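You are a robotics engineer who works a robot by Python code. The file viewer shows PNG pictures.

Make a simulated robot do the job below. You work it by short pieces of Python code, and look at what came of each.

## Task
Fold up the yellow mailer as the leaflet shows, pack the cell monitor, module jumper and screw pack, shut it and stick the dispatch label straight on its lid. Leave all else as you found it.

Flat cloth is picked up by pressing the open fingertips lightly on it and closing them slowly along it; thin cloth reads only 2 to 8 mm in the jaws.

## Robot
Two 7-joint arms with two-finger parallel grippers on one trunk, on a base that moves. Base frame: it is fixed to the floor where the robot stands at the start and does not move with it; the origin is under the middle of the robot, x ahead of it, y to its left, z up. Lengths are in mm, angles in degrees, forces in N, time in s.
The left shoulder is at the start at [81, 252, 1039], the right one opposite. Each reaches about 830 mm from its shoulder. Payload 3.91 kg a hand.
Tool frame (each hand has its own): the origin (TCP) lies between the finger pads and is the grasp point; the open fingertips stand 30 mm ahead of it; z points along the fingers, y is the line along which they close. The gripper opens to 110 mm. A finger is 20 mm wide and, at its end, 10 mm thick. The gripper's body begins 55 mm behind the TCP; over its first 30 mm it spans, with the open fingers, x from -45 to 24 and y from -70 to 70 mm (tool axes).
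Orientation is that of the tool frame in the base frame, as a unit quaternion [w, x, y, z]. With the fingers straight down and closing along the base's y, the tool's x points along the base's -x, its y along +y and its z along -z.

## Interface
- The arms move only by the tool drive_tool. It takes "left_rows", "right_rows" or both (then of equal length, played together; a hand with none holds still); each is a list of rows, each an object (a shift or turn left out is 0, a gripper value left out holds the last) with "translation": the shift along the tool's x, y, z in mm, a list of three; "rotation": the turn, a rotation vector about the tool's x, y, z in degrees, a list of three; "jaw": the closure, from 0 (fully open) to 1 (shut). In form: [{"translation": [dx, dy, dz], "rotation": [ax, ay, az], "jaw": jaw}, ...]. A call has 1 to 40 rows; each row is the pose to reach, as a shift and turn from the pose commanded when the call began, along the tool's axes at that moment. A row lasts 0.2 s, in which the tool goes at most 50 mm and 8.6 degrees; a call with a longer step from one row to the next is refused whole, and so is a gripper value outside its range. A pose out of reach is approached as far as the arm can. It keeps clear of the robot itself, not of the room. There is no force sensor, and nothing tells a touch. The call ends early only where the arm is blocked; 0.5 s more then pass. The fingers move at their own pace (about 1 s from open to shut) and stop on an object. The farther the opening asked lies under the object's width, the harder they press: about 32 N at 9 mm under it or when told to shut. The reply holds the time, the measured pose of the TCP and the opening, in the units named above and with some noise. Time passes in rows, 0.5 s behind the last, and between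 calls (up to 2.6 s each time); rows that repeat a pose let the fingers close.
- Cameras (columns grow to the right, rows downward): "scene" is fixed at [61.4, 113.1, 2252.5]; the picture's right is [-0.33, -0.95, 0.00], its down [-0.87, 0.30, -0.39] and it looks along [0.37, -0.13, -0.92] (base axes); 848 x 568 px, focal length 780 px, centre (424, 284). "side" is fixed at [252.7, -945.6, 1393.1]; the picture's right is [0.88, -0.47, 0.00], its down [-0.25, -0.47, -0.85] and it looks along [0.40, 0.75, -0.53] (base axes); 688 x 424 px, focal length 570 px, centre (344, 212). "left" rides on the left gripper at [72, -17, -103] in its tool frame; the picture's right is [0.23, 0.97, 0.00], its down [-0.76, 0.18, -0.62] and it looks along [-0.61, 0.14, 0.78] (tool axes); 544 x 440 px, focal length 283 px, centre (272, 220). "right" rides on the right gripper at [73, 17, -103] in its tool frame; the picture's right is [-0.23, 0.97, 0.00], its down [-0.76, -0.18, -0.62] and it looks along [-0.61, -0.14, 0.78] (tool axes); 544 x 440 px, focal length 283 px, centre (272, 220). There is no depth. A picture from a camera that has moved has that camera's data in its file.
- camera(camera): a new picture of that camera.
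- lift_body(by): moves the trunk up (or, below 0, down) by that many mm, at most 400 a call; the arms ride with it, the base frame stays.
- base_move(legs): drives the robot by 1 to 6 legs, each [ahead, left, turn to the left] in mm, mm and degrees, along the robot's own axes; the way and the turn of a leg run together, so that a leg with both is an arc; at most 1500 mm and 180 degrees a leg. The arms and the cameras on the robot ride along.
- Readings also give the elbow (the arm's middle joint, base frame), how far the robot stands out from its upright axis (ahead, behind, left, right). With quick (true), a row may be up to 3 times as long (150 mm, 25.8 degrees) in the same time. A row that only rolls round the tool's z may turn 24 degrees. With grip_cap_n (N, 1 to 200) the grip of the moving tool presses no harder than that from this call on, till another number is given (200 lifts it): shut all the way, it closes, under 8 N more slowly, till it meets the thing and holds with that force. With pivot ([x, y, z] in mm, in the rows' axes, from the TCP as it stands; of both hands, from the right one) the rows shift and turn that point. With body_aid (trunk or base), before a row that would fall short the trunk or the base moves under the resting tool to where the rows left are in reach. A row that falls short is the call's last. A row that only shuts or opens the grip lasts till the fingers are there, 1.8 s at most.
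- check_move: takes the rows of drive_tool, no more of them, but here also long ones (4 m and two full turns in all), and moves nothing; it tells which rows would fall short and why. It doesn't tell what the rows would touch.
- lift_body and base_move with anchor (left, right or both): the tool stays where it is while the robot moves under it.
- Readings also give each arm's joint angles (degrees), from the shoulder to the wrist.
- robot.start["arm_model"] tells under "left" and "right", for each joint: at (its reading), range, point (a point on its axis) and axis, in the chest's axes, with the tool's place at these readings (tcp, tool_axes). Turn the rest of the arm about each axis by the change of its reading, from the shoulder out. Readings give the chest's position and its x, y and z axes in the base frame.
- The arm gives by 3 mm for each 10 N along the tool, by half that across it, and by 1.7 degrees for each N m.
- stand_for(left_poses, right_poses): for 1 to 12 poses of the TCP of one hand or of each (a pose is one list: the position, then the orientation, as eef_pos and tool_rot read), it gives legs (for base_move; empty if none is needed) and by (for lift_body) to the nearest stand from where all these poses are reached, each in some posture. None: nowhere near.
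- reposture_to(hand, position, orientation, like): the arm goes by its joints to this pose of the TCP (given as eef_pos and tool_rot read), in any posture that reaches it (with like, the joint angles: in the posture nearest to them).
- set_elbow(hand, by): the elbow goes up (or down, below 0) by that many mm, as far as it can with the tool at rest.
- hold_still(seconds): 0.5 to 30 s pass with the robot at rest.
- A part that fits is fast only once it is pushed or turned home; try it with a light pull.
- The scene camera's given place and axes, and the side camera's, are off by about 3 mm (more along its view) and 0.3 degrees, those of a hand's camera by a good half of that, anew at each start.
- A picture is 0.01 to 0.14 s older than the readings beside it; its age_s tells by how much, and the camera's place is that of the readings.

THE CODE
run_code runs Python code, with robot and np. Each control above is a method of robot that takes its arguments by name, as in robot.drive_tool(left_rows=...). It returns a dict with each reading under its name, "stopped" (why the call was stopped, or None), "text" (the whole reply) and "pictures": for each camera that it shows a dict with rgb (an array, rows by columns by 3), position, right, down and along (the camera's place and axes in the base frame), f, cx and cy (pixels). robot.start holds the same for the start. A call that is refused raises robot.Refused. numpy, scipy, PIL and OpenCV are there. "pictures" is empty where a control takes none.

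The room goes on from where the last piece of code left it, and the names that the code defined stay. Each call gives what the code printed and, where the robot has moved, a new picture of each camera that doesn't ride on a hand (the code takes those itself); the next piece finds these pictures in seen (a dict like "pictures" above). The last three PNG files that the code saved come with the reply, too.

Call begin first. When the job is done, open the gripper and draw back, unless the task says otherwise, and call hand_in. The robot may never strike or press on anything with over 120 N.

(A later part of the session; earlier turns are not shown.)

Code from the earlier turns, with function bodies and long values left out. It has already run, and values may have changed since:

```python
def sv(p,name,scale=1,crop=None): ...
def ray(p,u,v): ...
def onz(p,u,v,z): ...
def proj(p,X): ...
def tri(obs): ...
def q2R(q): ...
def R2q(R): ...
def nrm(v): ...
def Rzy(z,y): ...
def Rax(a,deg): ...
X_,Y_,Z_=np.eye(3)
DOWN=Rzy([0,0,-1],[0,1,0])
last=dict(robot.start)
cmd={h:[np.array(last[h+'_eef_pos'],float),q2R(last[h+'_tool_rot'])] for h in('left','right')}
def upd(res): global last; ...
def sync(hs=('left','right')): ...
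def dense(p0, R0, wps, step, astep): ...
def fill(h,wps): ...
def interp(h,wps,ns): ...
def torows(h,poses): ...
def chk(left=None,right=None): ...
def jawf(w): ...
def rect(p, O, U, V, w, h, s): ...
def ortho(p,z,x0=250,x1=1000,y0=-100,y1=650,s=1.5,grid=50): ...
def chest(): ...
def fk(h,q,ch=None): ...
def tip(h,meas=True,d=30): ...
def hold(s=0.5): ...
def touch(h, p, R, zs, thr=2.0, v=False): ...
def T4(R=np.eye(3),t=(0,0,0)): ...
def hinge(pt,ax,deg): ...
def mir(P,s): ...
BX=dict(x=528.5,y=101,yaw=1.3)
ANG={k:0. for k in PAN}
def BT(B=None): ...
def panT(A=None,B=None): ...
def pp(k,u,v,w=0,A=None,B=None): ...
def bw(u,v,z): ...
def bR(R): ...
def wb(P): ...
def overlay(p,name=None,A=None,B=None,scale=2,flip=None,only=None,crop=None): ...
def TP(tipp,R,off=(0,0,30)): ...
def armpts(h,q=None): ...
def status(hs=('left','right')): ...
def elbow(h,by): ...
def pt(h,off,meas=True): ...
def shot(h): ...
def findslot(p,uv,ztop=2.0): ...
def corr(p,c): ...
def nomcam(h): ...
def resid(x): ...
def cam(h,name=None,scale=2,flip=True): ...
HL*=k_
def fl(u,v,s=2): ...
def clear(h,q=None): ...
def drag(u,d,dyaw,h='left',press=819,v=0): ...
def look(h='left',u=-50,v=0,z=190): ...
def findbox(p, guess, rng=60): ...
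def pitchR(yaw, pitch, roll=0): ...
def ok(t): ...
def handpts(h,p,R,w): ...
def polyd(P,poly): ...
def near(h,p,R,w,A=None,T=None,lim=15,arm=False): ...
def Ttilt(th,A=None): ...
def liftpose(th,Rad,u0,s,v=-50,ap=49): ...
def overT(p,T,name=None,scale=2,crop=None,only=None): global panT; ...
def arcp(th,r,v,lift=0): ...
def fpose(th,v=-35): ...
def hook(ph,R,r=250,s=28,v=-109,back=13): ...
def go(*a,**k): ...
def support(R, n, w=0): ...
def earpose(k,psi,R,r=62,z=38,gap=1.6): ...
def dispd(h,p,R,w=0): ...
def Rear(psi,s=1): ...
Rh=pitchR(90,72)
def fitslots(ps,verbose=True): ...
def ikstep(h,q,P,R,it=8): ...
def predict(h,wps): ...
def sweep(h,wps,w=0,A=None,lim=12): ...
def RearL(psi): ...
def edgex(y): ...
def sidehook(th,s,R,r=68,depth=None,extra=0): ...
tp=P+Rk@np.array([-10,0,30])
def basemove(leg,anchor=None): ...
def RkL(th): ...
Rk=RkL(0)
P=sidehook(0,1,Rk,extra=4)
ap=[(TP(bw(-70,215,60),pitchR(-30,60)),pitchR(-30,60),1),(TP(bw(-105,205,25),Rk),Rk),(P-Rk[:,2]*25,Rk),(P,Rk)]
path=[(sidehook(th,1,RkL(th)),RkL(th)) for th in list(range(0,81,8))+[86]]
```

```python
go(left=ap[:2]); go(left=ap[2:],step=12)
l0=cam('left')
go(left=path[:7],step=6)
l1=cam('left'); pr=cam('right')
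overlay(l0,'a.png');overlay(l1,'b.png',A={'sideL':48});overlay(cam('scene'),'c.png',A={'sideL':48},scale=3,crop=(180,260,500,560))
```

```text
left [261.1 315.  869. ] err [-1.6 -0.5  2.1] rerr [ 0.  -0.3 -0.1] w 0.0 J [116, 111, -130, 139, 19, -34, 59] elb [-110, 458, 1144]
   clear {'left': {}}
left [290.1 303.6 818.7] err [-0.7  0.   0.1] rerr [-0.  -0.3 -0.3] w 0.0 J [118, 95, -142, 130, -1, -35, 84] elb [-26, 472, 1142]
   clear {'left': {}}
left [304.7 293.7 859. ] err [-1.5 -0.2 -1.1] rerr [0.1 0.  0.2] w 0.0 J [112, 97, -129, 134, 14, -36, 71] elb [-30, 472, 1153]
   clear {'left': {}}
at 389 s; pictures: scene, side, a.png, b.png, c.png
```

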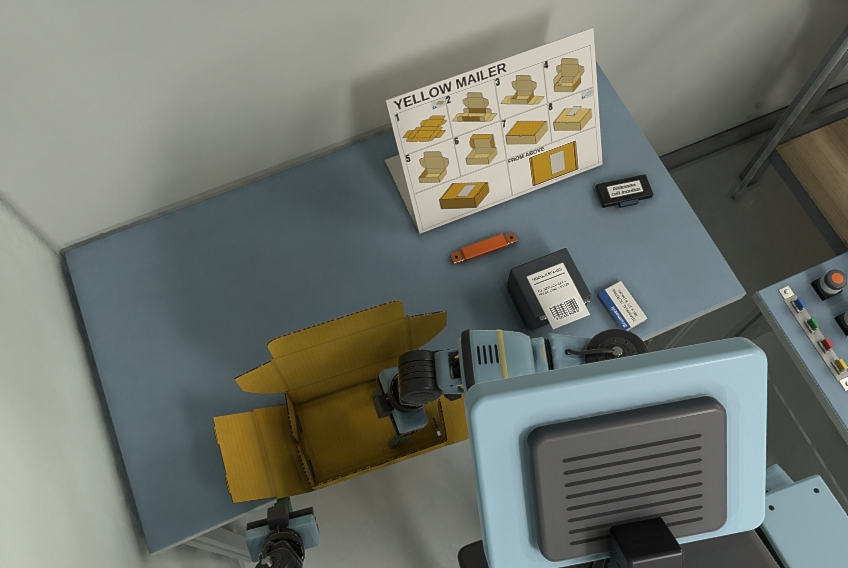

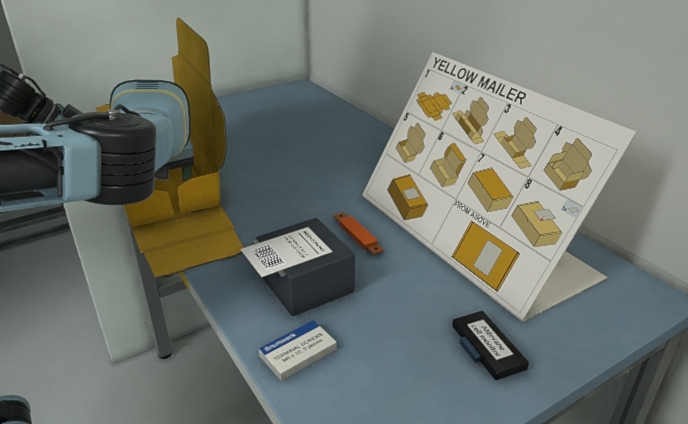

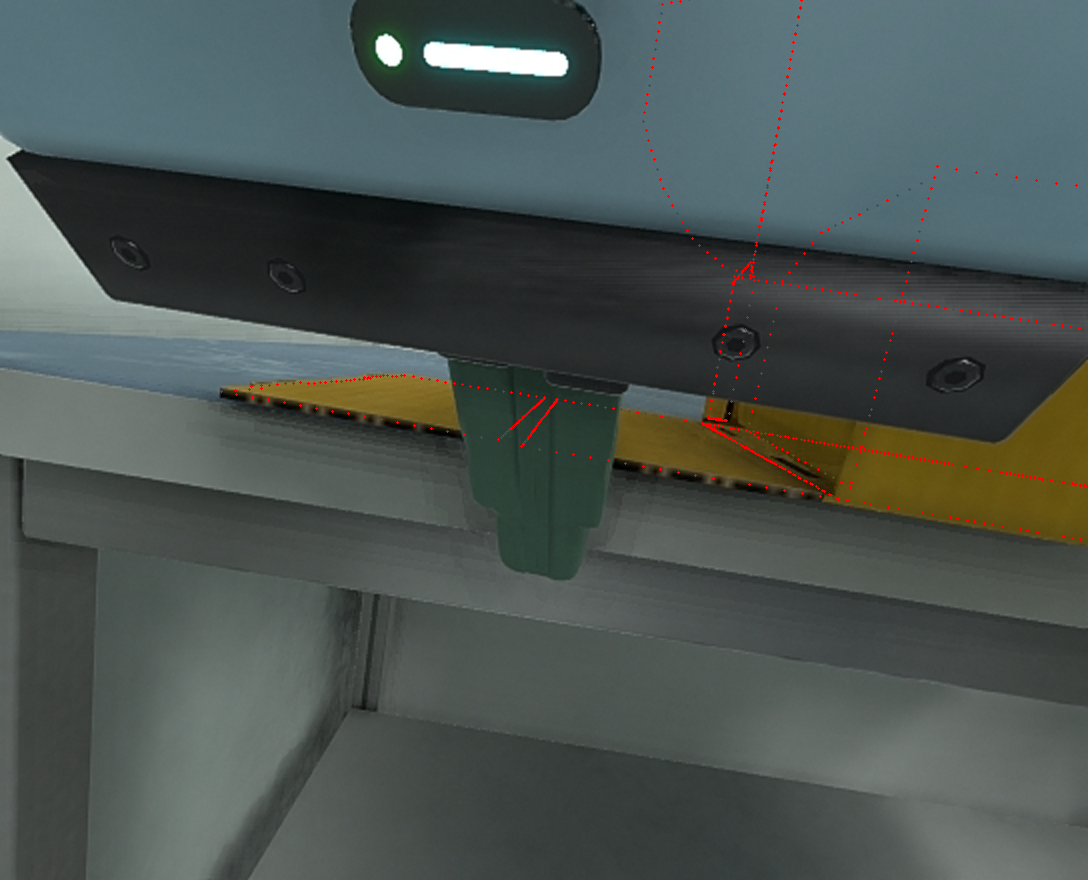

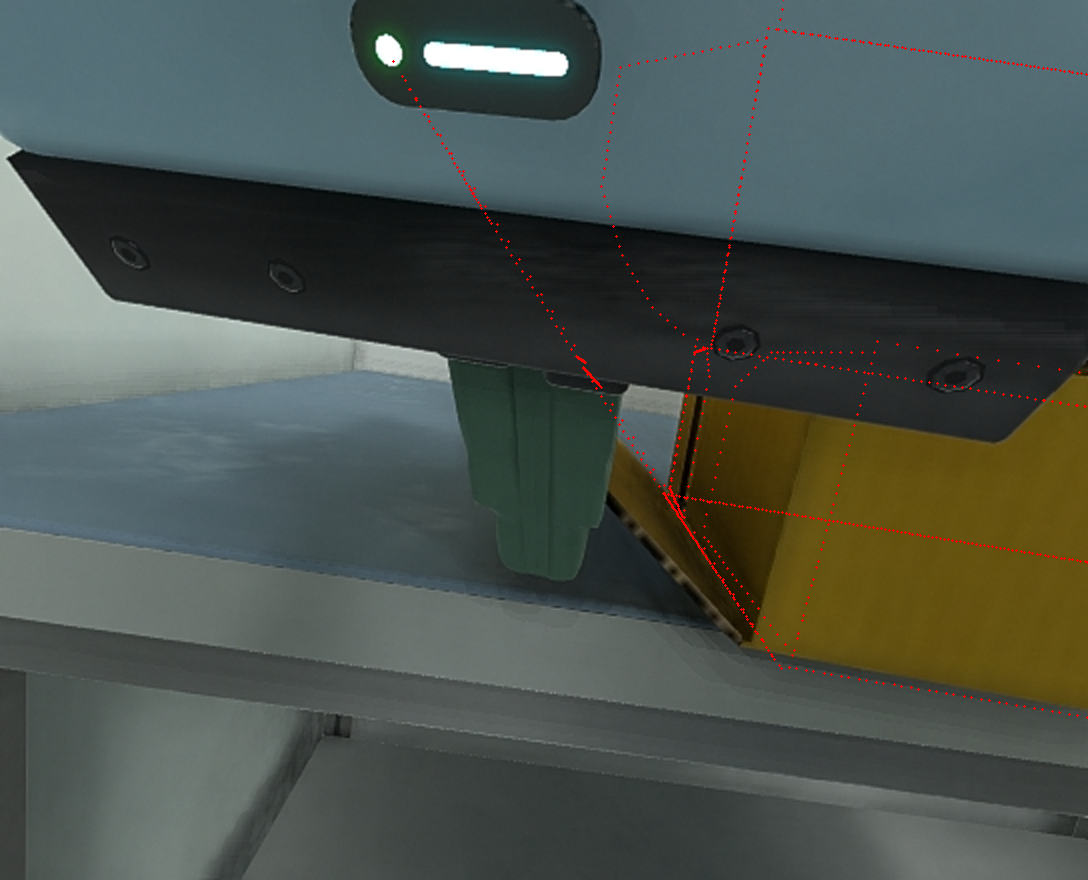

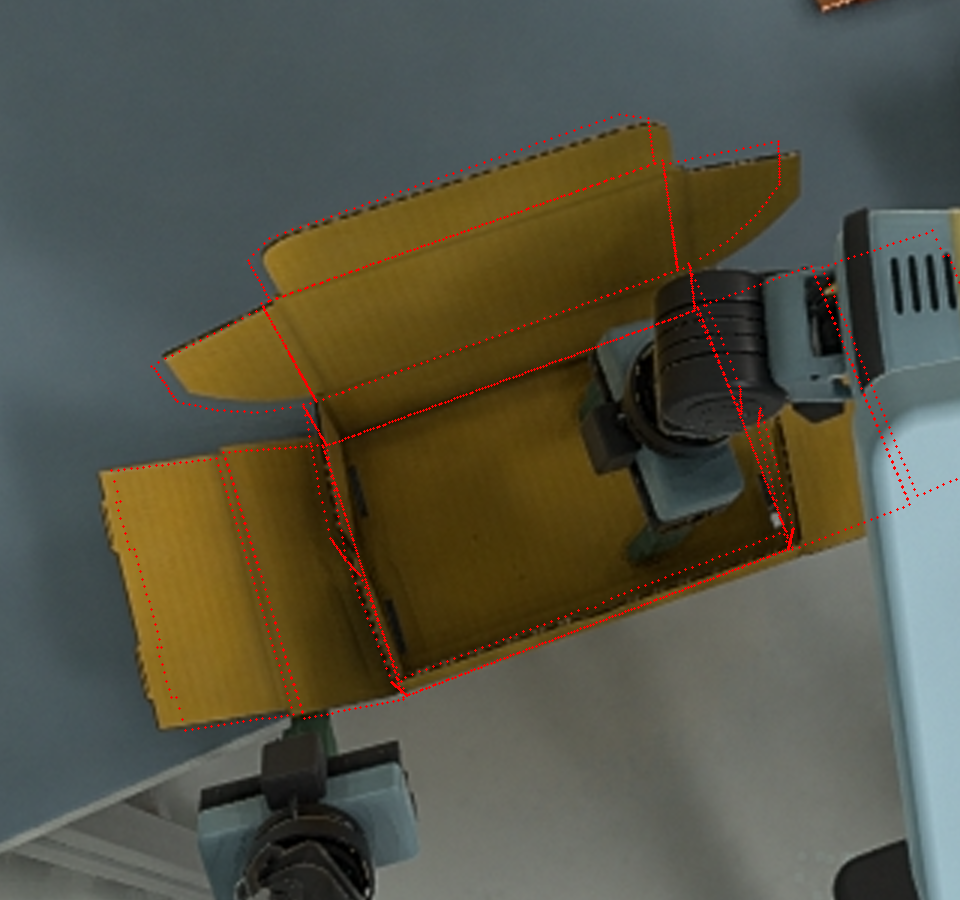

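```python
BX.update(x=397,y=113.5,yaw=0.3)
path=[(sidehook(th,1,RkL(th)),RkL(th)) for th in list(range(48,81,8))]
go(left=path,step=6); hold(0.5)
l1=cam('left'); c1=cam('scene')
go(left=[(sidehook(th,1,RkL(th)),RkL(th)) for th in (70,60,50,42)],step=8,quiet=True)
c=cmd['left'][0].copy()
go(left=[(c+[-30,10,-5],None)])
l2=cam('left')
overlay(l1,'a.png',A={'sideL':86});overlay(l2,'b.png',A={'sideL':50});overlay(c1,'c.png',A={'sideL':86},scale=3,crop=(180,260,500,560))
```

```text
left [312.5 262.9 885.8] err [-1.8 -0.1  0.1] rerr [ 0.3 -0.2  0.1] w 0.0 J [110, 96, -121, 135, 28, -32, 52] elb [-29, 472, 1161]
   clear {'left': {}}
left [282.3 307.6 849.2] err [-1.  -3.1  0.6] rerr [-0.1 -0.4 -0. ] w 0.0 J [108, 101, -128, 134, 8, -32, 73] elb [-56, 470, 1158]
   clear {'left': {}}
at 395 s; pictures: scene, side, a.png, b.png, c.png
```

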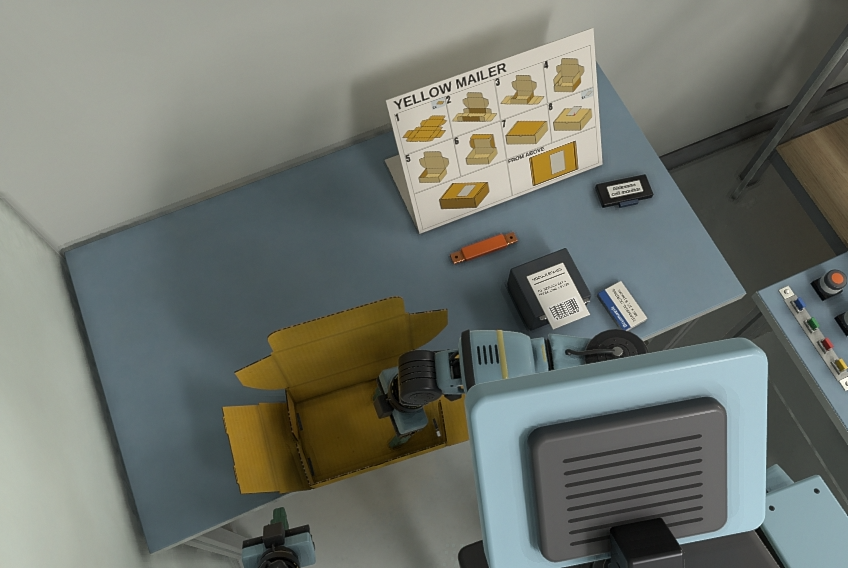

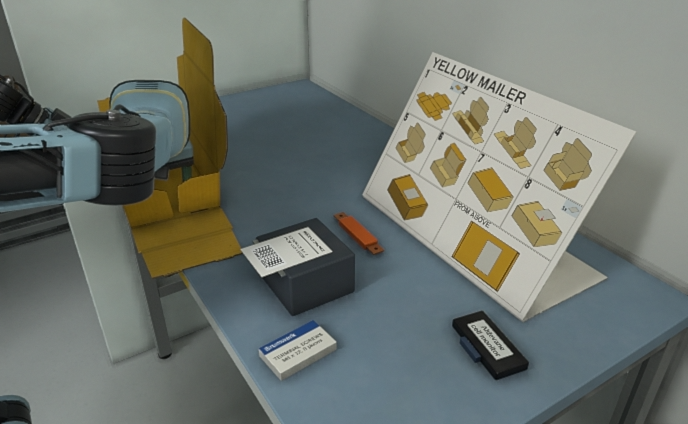

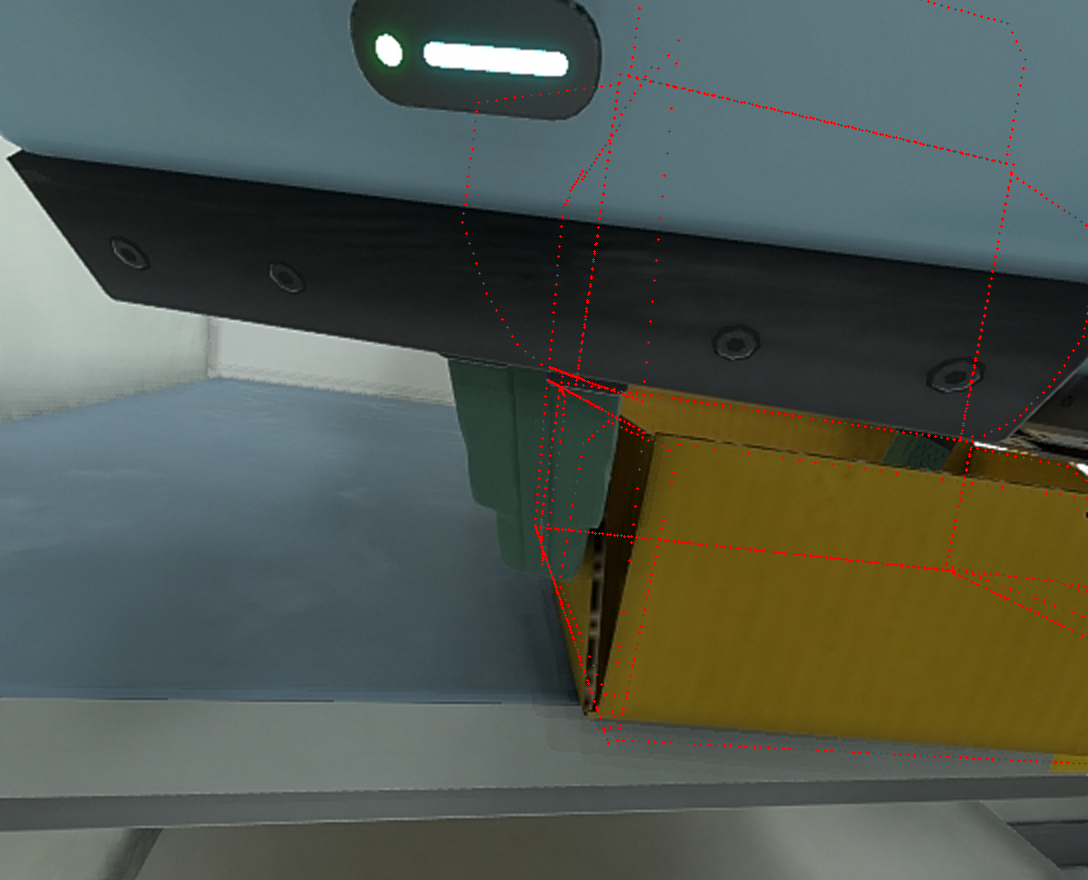

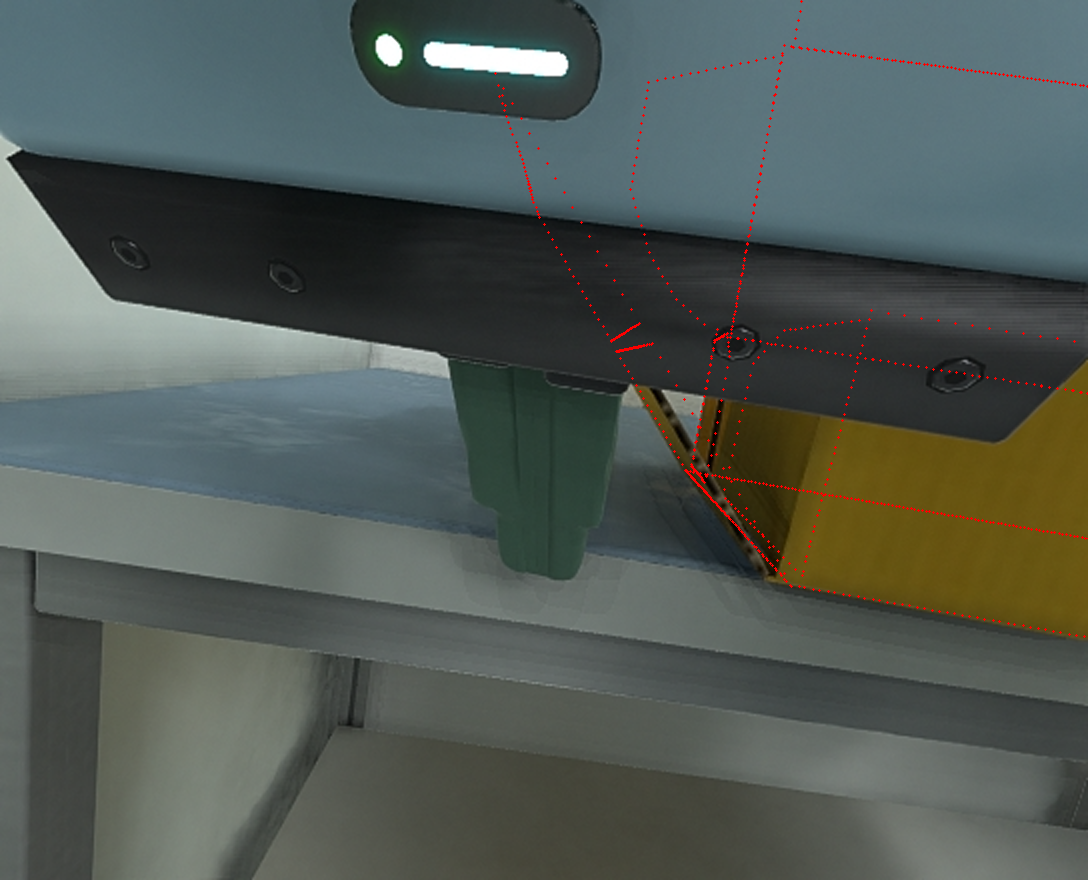

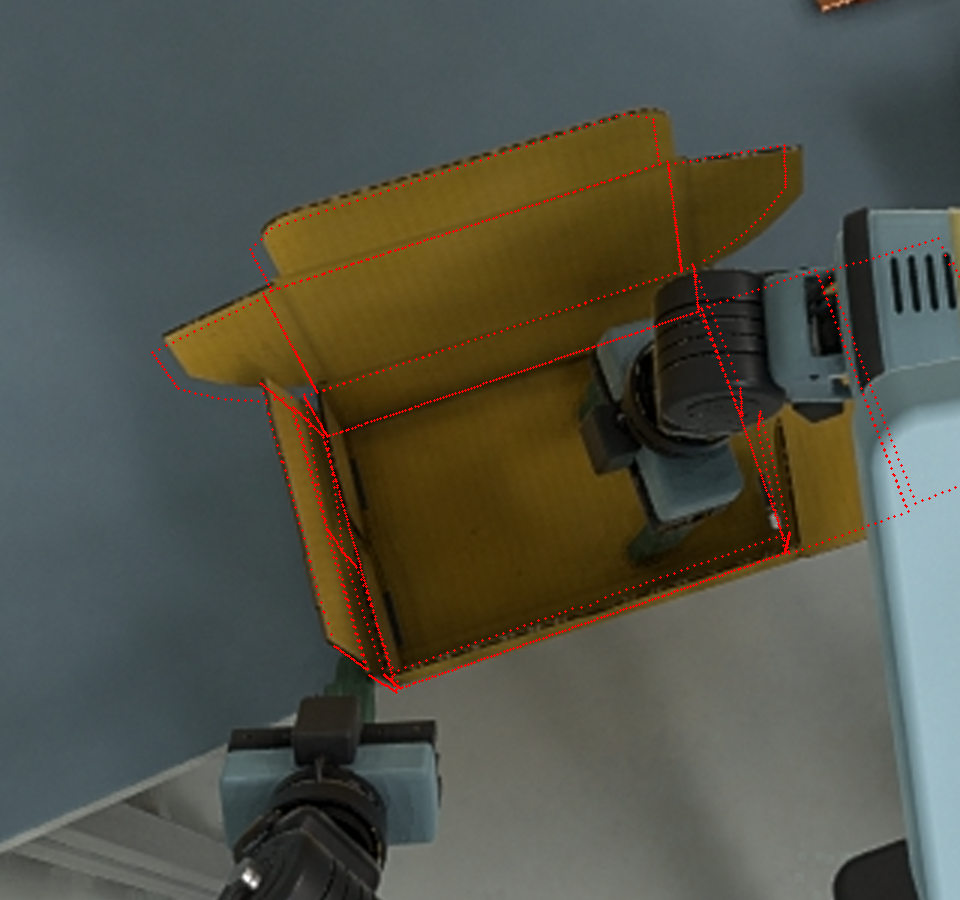

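```python
ANG.update(sideL=51)
c=cmd['right'][0].copy()
go(right=[(c+[0,0,15],None)],step=6,quiet=True)
go(right=[(c+[0,-10,110],None),(TP(bw(-30,-200,120),pitchR(45,70)),pitchR(45,70),1)])
Rh=bR(DOWN)
wp=[(TP(bw(-125,170,60),pitchR(-20,65)),pitchR(-20,65)),(TP(bw(-120,120,130),Rh),Rh),(TP(bw(-35,20,140),Rh),Rh,jawf(100))]
print(sweep('left',wp,lim=20),predict('left',wp),chk(left=wp))
go(left=wp)
pl=cam('left'); BX.update(x=399,yaw=-0.8); fitslots([pl]); overlay(pl,'a.png')
```

```text
right [361.9 -94.8 968.9] err [ 1.1 -0.9  0.7] rerr [-0.2 -0.2 -0.1] w 0.2 J [112, 20, -93, 114, 72, -75, 52] elb [307, -448, 1164]
   clear {'right': {}}
{} ({'lwall': 37}, [107, 55, -81, 119, 89, -95, 64], array([ 200.,  395., 1154.])) every row is in reach
left [361.3 133.1 987.6] err [-0.6 -0.2 -2.4] rerr [-0.1 -0.2  0.2] w 99.7 J [108, 55, -84, 119, 89, -94, 64] elb [200, 393, 1158]
   clear {'left': {'lwall': 67}}
box [400.92, 112.4, -1.18] n 2 res 0.89
at 402 s; pictures: scene, side, a.png
```

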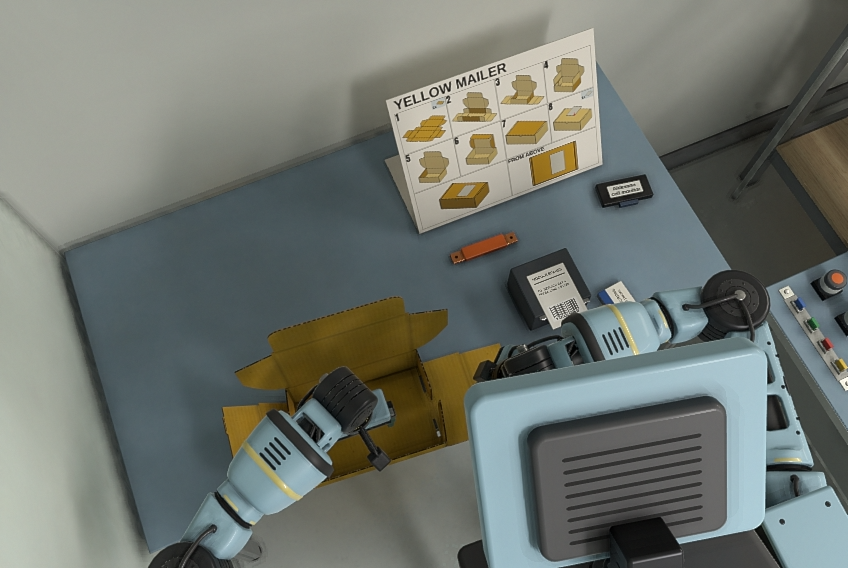

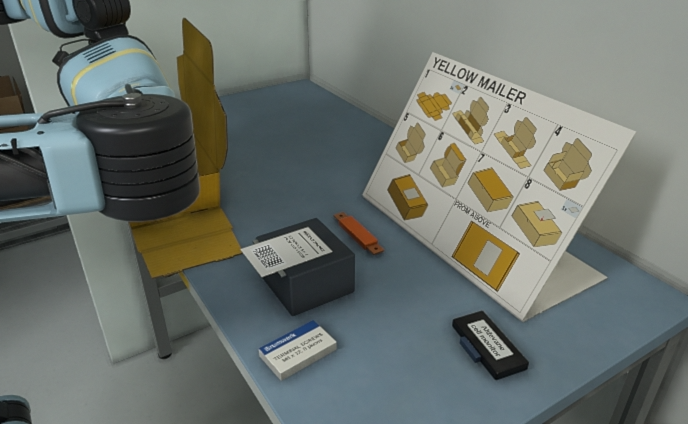

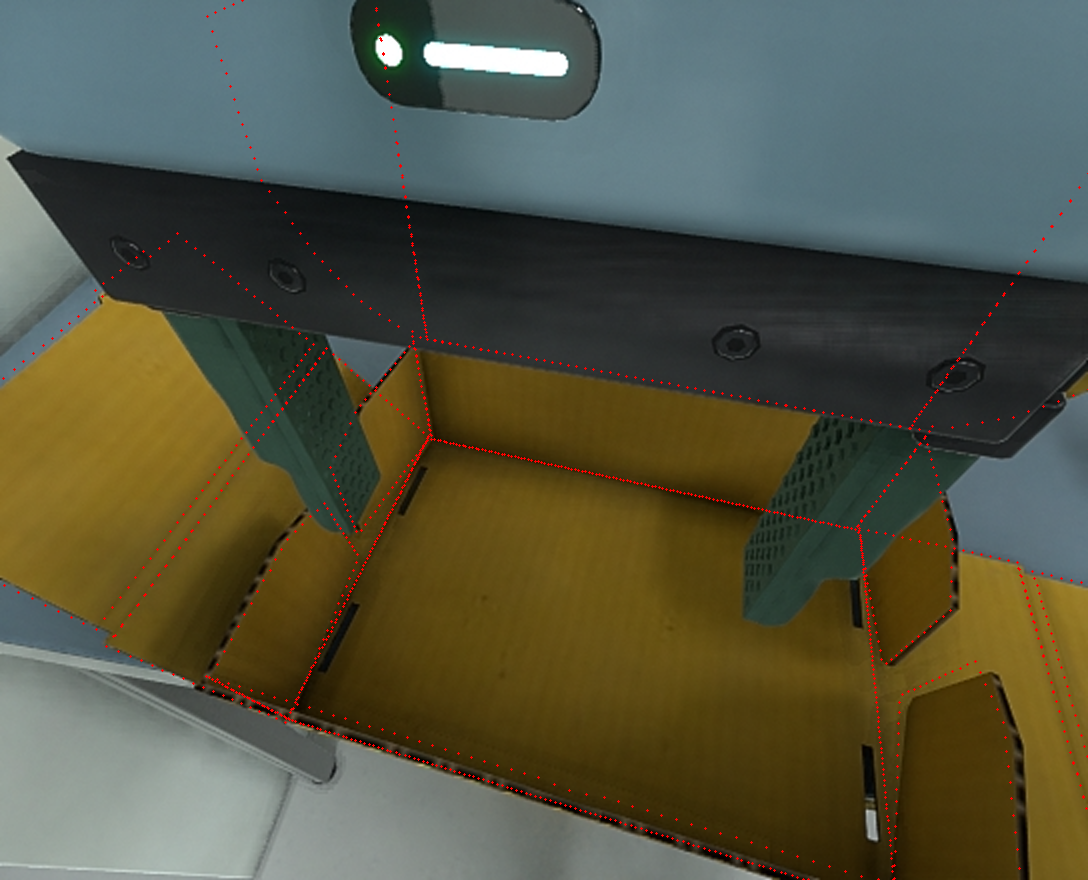

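```python
ANG.update(front=86,feR=80,beR=86,feL=86,beL=84,back=86,lid=-1)
Rh=pitchR(-90,78)
print(near('left',TP(bw(-2,55,3),Rh),Rh,90,lim=20))
wp=[(TP(bw(-25,50,135),pitchR(-45,85)),pitchR(-45,85),jawf(90)),(TP(bw(-4,55,115),Rh),Rh),(TP(bw(-2,55,14),Rh),Rh)]
print(sweep('left',wp,90,lim=12),predict('left',wp),chk(left=wp))
go(left=wp); go(left=[(TP(bw(-2,55,-4),Rh),Rh)],step=5)
def RkR(th): return pitchR(12+np.clip(th-40,0,50)*0.2,38)
def sidehook(th,s,R,r=68,depth=None,extra=0):
    t=np.radians(th); depth=np.clip(8+th*0.6,8,20) if depth is None else depth
    d=13*np.cos(t)+10*abs(np.sin(t))+1.6+extra
    A=bw(-82.4,s*(HL+r*np.cos(t)+d*np.sin(t)),1.6+r*np.sin(t)-d*np.cos(t))
    return TP(A+R[:,2]*depth/(R[:,2]@bR(np.eye(3))[:,0]),R)
Rk=RkR(0);P=sidehook(0,-1,Rk,extra=5)
for th in(0,20,35,50,70,80): print(th,near('right',sidehook(th,-1,RkR(th)),RkR(th),0,A={'sideR':th}))
ap=[(TP(bw(-70,-215,60),pitchR(30,55)),pitchR(30,55),1),(TP(bw(-105,-200,15),Rk),Rk),(P-Rk[:,2]*28,Rk),(P,Rk)]
path=[(sidehook(th,-1,RkR(th)),RkR(th)) for th in list(range(0,81,8))]
print(sweep('right',ap),predict('right',ap+path)); print(chk(right=ap+path))
```

```text
{'fing-base': 1, 'fing-front': 18, 'body-front': 15, 'body-back': 19, 'body-lid': 19}
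{'fing-base': 10} ({'lwall': 43}, [94, 59, -87, 104, 86, -71, -47], array([ 171.,  410., 1111.])) every row is in reach
left [401.7 172.  863.6] err [ 1.5 -1.7  0.3] rerr [-0.2 -0.3 -0.1] w 89.6 J [95, 59, -87, 104, 86, -71, -47] elb [171, 408, 1110]
   clear {'left': {'lwall': 52}}
left [400.6 172.7 854. ] err [ 0.4 -1.   8.7] rerr [-0.  -0.1  0.1] w 89.6 J [94, 58, -87, 103, 86, -70, -48] elb [174, 403, 1107]
   clear {'left': {'lwall': 54}}
0 {'fing-sideR': 1, 'fing-spR': 3, 'fing-inR': 6}
20 {'fing-sideR': 4, 'fing-spR': 9, 'fing-inR': 9}
35 {'fing-sideR': 2, 'fing-spR': 10, 'fing-inR': 11, 'body-inR': 14}
50 {'fing-sideR': 0, 'fing-spR': 11, 'fing-inR': 12}
70 {'fing-sideR': 2, 'fing-spR': 10, 'fing-inR': 14}
80 {'fing-front': 11, 'fing-feR': 5, 'fing-sideR': 0, 'fing-spR': 8, 'fing-inR': 13}
{'fing-sideR': 4, 'fing-spR': 6, 'fing-inR': 6} ({}, [94, 4, -108, 119, 13, -94, 102], array([ 297., -362., 1056.]))
every row is in reach
at 407 s; pictures: scene, side
```

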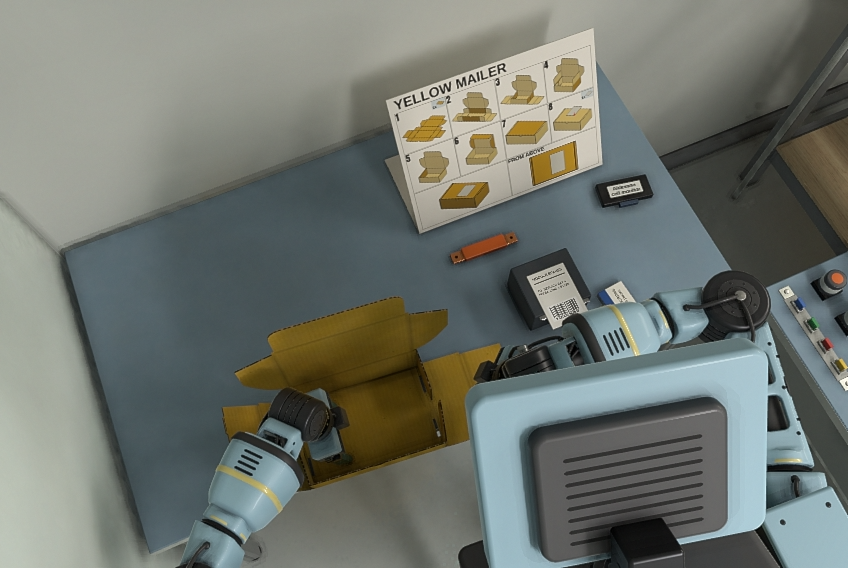

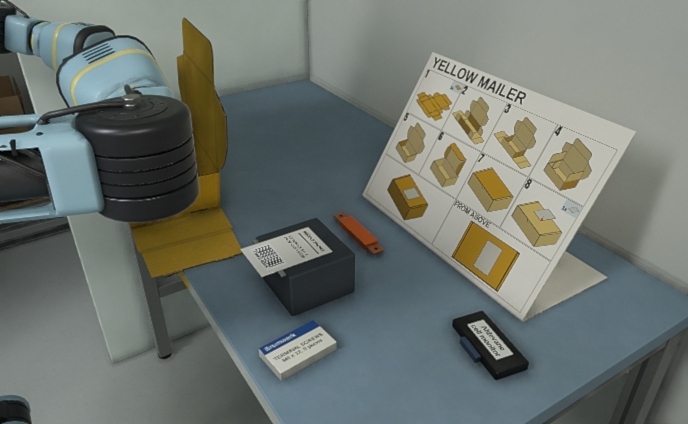

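```python
go(right=ap[:2]); go(right=ap[2:],step=12)
go(right=path,step=6); hold(0.5)
l1=cam('right'); c1=cam('scene')
go(right=[(sidehook(th,-1,RkR(th)),RkR(th)) for th in (70,60,50,42)],step=8,quiet=True)
c=cmd['right'][0].copy()
go(right=[(c+[-30,-10,0],None)])
l2=cam('right')
overlay(l1,'a.png',A={'sideR':84});overlay(l2,'b.png',A={'sideR':50});overlay(c1,'c.png',A={'sideR':84},scale=3,crop=(200,260,520,560))
```

```text
right [268.  -89.  853.8] err [-0.6  0.8  0.3] rerr [ 0.1 -0.1  0.2] w 0.2 J [87, 7, -114, 125, 5, -106, 109] elb [278, -379, 1013]
   clear {'right': {}}
right [298.1 -82.2 814.2] err [-1.3 -0.9  0.1] rerr [ 0.1 -0.1  0.3] w 0.2 J [86, 8, -115, 116, 3, -97, 109] elb [273, -384, 1008]
   clear {'right': {}}
right [313.6 -36.1 888.1] err [0.4 0.4 0.1] rerr [-0.2  0.  -0.3] w 0.2 J [93, 4, -108, 119, 13, -95, 101] elb [297, -360, 1051]
   clear {'right': {}}
right [281.9 -82.  854.7] err [ 0.3  1.6 -1.5] rerr [-0.1 -0.3  0.1] w 0.2 J [88, 7, -113, 124, 6, -104, 109] elb [284, -380, 1019]
   clear {'right': {}}
at 419 s; pictures: scene, side, a.png, b.png, c.png
```

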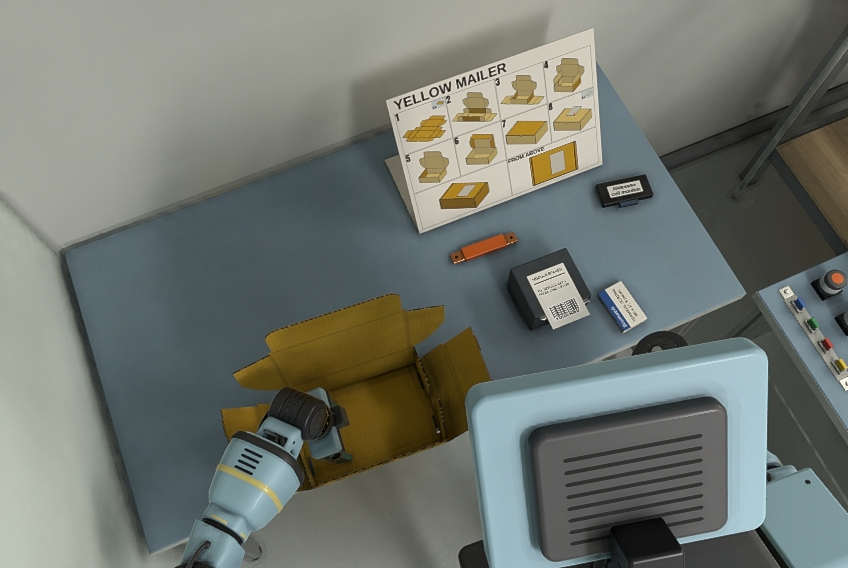

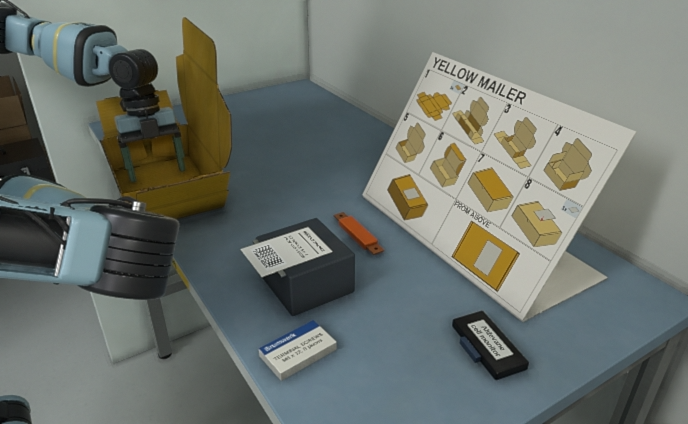

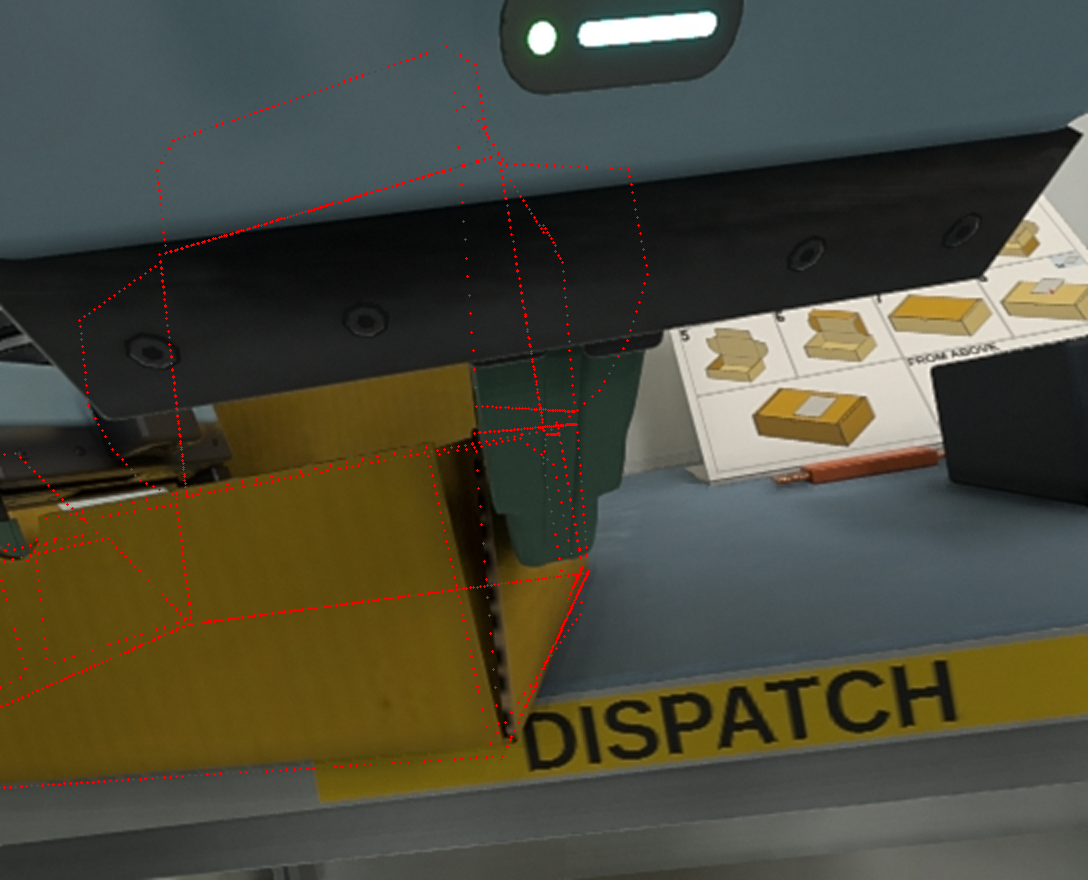

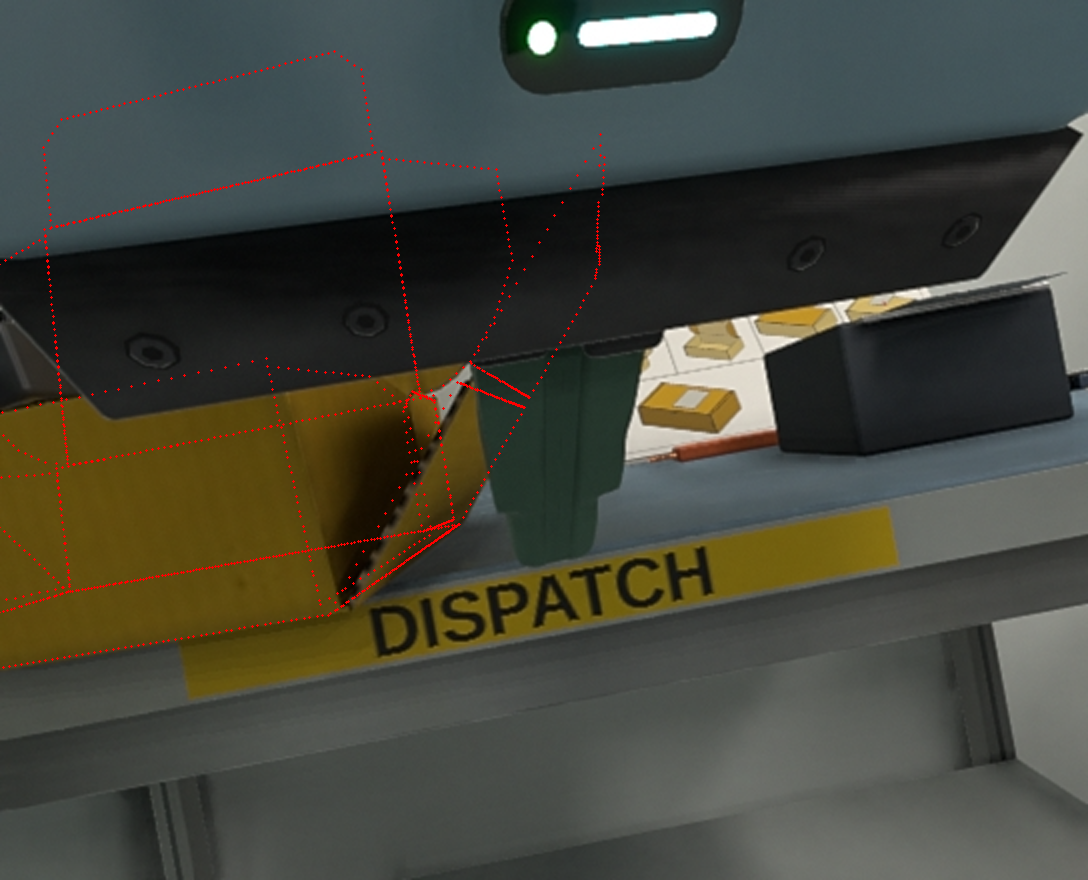

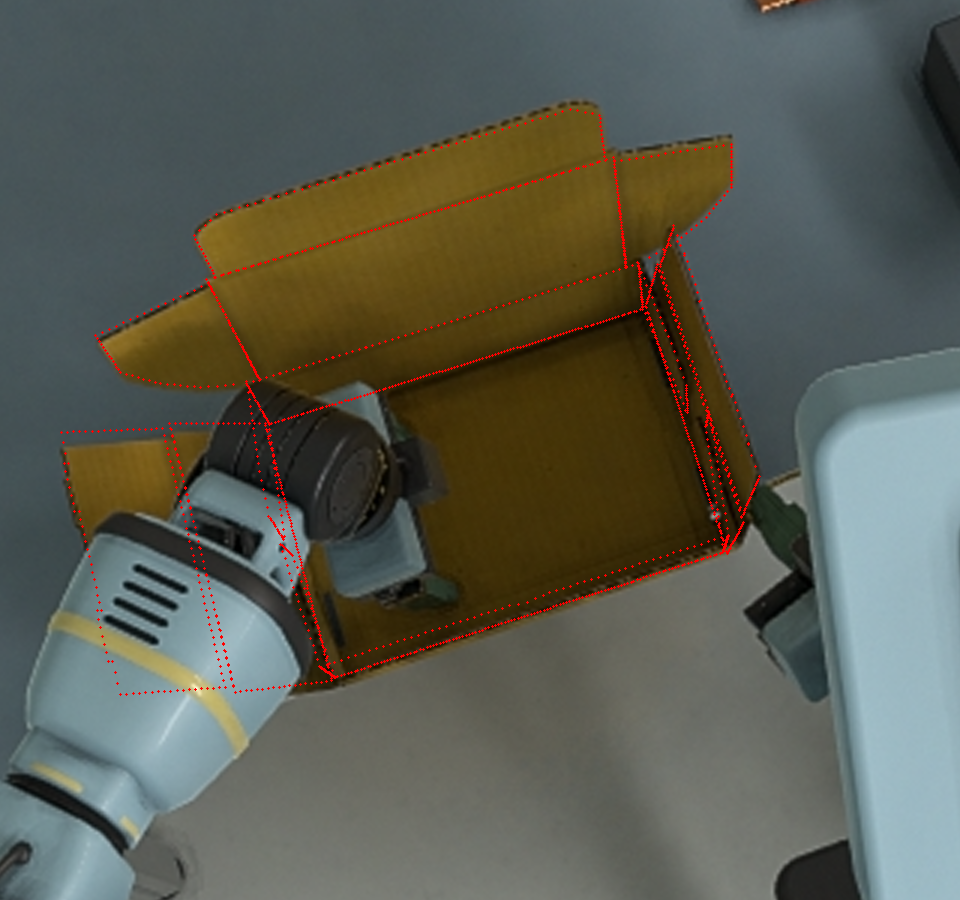

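```python
ANG.update(sideR=52)
Rr_=bR(Rax(X_,8)@DOWN)
wp=[(TP(bw(-125,-200,90),pitchR(20,55)),pitchR(20,55)),(TP(bw(-90,-170,185),Rr_),Rr_),(TP(bw(-25,-130,175),Rr_),Rr_,0)]
print(sweep('right',wp,lim=15),chk(right=wp))
go(right=wp)
pr=cam('right'); pl=cam('left'); BX.update(x=402,y=113,yaw=0.5); fitslots([pr,pl]); overlay(pr,'a.png'); overlay(pl,'b.png')
```

```text
{} every row is in reach
right [ 372.3  -21.2 1026.2] err [-0.9  0.   1.5] rerr [ 0.  -0.2  0.1] w 110.1 J [106, 1, -75, 88, 83, -96, 86] elb [316, -341, 1140]
   clear {'right': {}}
box [402.86, 111.25, 0.42] n 2 res 1.5
at 421 s; pictures: scene, side, a.png, b.png
```

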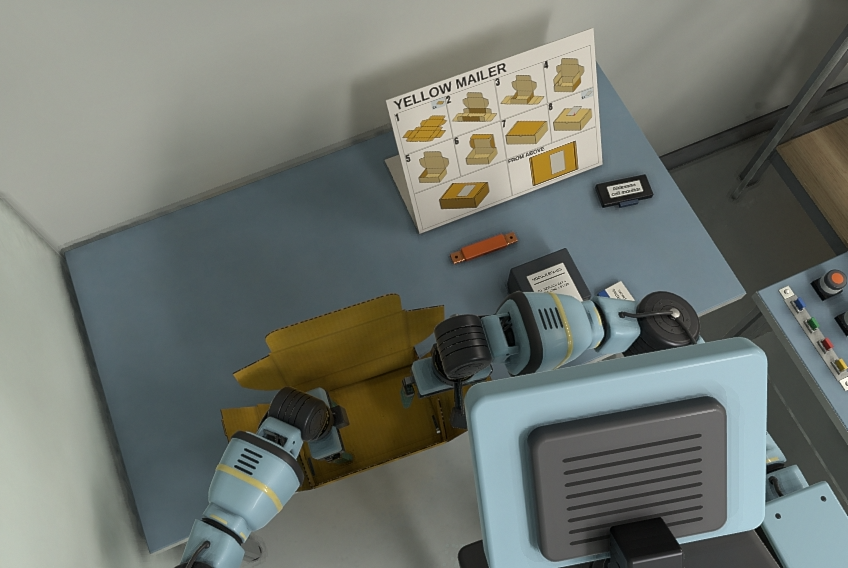

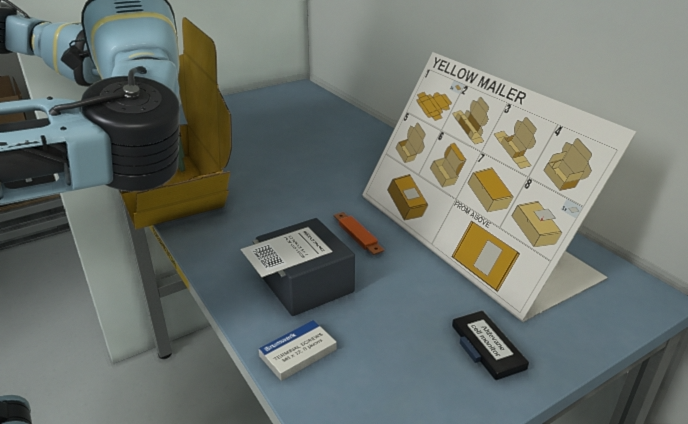

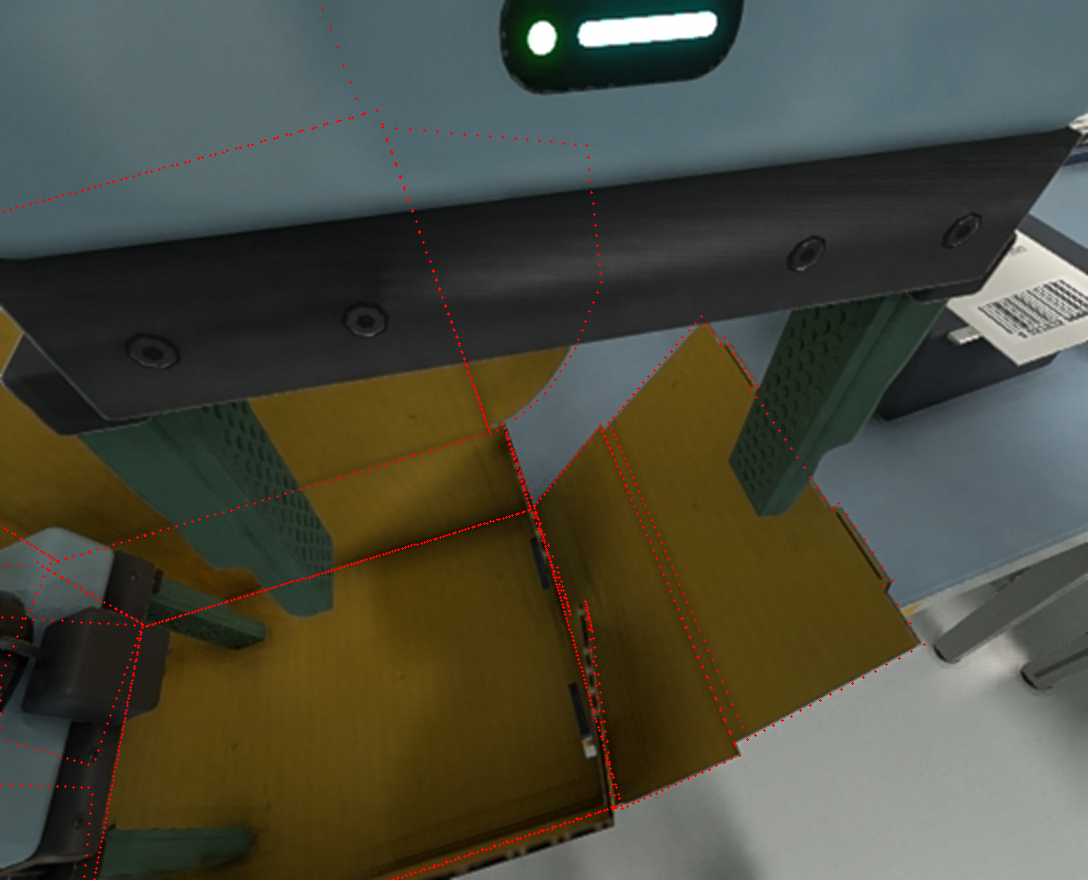

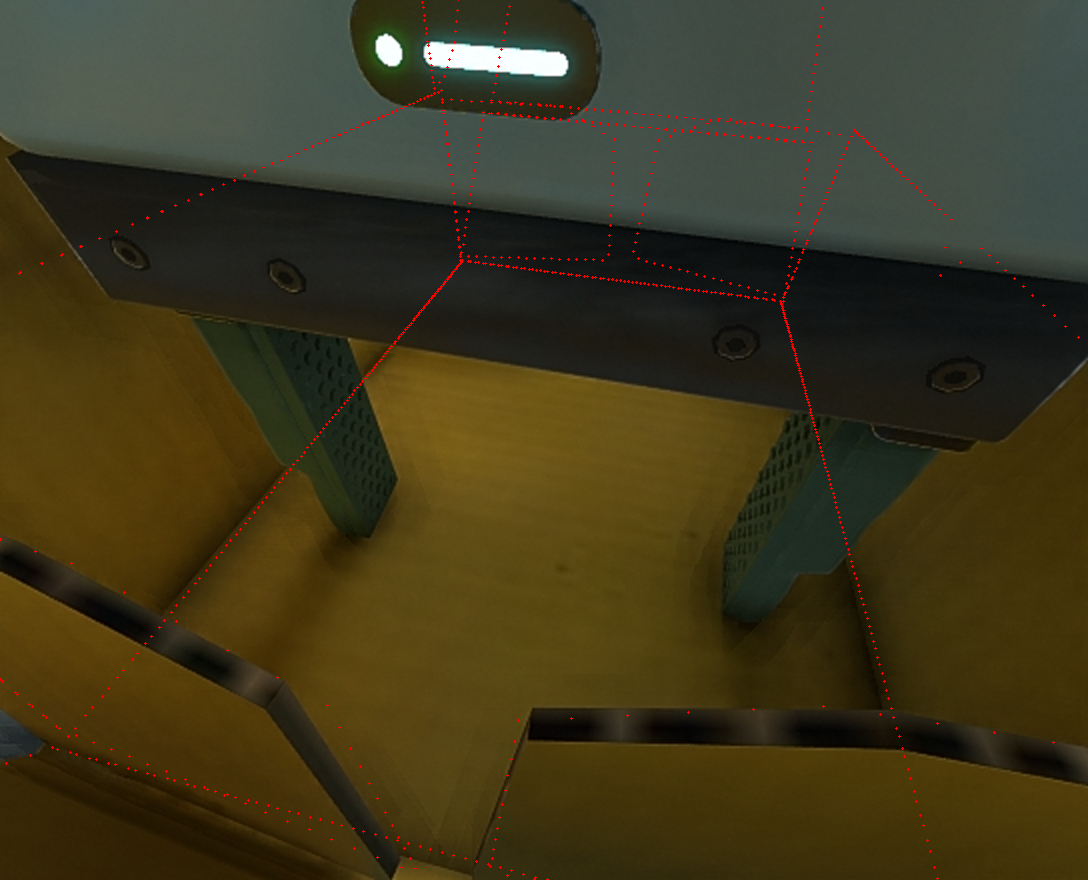

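```python
def rollpose(s,vin,z,w,tilt,u=0):
    # s=-1 right side, +1 left; vin = |v| of the inner finger's pad edge
    R=bR(Rax(X_,-s*tilt)@DOWN)
    return (TP(bw(u,s*vin,z),R,(0,-s*w/2,30)),R,jawf(w))
def phaseA(s,w=62,tilt=8,phi0=44):
    out=[]
    for ph in list(range(phi0,90,6))+[90]:
        t=np.radians(ph); ev=HL+159*np.cos(t)+1.6*np.sin(t); ez=1.6+159*np.sin(t)
        out.append((ph,0,rollpose(s,ev+10-16*np.sin(np.radians(tilt)),ez-16,w,tilt)))
    for al in range(10,91,10):
        t=np.radians(al); r=64-al/90*12
        cv=121.5+3*(1-al/90)-r*np.sin(t)+1.6*np.cos(t); cz=80+r*np.cos(t)+1.6*np.sin(t)
        out.append((90,al,rollpose(s,cv+9*min(1,(100-al)/30),cz+1,w,tilt)))
    return out
PA=phaseA(-1)
for ph,al,(P,R,j) in PA:
    A={'sideR':max(ph,52),'spR':al*0.6,'inR':al*0.4}
    print(ph,al,wb(P+R@np.array([0,31,30])),wb(P+R@np.array([0,-31,30])),near('right',P,R,62,A=A,lim=10))
P0,R0_,j0=PA[0][2]
ap=[(P0+[0,-8,70],R0_,j0),(P0+[0,-8,0],R0_,j0)]
print(sweep('right',ap,62),predict('right',ap+[p[2] for p in PA]),chk(right=ap+[p[2] for p in PA]+[rollpose(-1,82,30,45,3)]))
```

```text
44 0 [   0.  -247.8   96.1] [   0.  -309.2   87.4] {}
50 0 [   0.  -235.8  107.4] [   0.  -297.2   98.8] {'fing-inR': 6}
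56 0 [   0.  -222.6  117.4] [   0.  -284.   108.8] {'fing-inR': 3}
62 0 [   0.  -208.4  126. ] [   0.  -269.8  117.4] {'fing-inR': 3}
68 0 [   0.  -193.4  133. ] [   0.  -254.8  124.4] {'fing-inR': 2}
74 0 [   0.  -177.7  138.4] [   0.  -239.1  129.8] {'fing-inR': 2}
80 0 [   0.  -161.5  142.2] [   0.  -222.9  133.6] {'fing-inR': 2}
86 0 [   0.  -145.   144.2] [   0.  -206.4  135.6] {'fing-inR': 0}
90 0 [   0.  -133.9  144.6] [   0.  -195.3  136. ] {'fing-inR': 1}
90 10 [   0.  -123.9  143. ] [   0.  -185.3  134.4] {'fing-inR': 0}
90 20 [   0.  -113.4  139.2] [   0.  -174.8  130.6] {'fing-inR': 0}
90 30 [   0.  -103.9  133.8] [   0.  -165.3  125.1] {'fing-inR': 0}
90 40 [  0.  -95.7 127. ] [   0.  -157.1  118.3] {'fing-inR': 0}
90 50 [  0.  -88.9 119.1] [   0.  -150.3  110.5] {'fing-inR': 0}
90 60 [  0.  -83.8 110.4] [   0.  -145.2  101.8] {'fing-inR': 1}
90 70 [  0.  -80.3 101.2] [   0.  -141.7   92.6] {'fing-inR': 1}
90 80 [  0.  -75.6  91.8] [   0.  -137.    83.2] {'fing-inR': 0}
90 90 [  0.  -72.5  82.6] [   0.  -133.9   74. ] {'fing-feR': 9, 'fing-sideR': 9, 'fing-inR': 0}
{} ({}, [99, -4, -81, 75, 75, -88, 76], array([ 304., -314., 1095.])) every row is in reach
at 421 s; pictures: scene, side
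```

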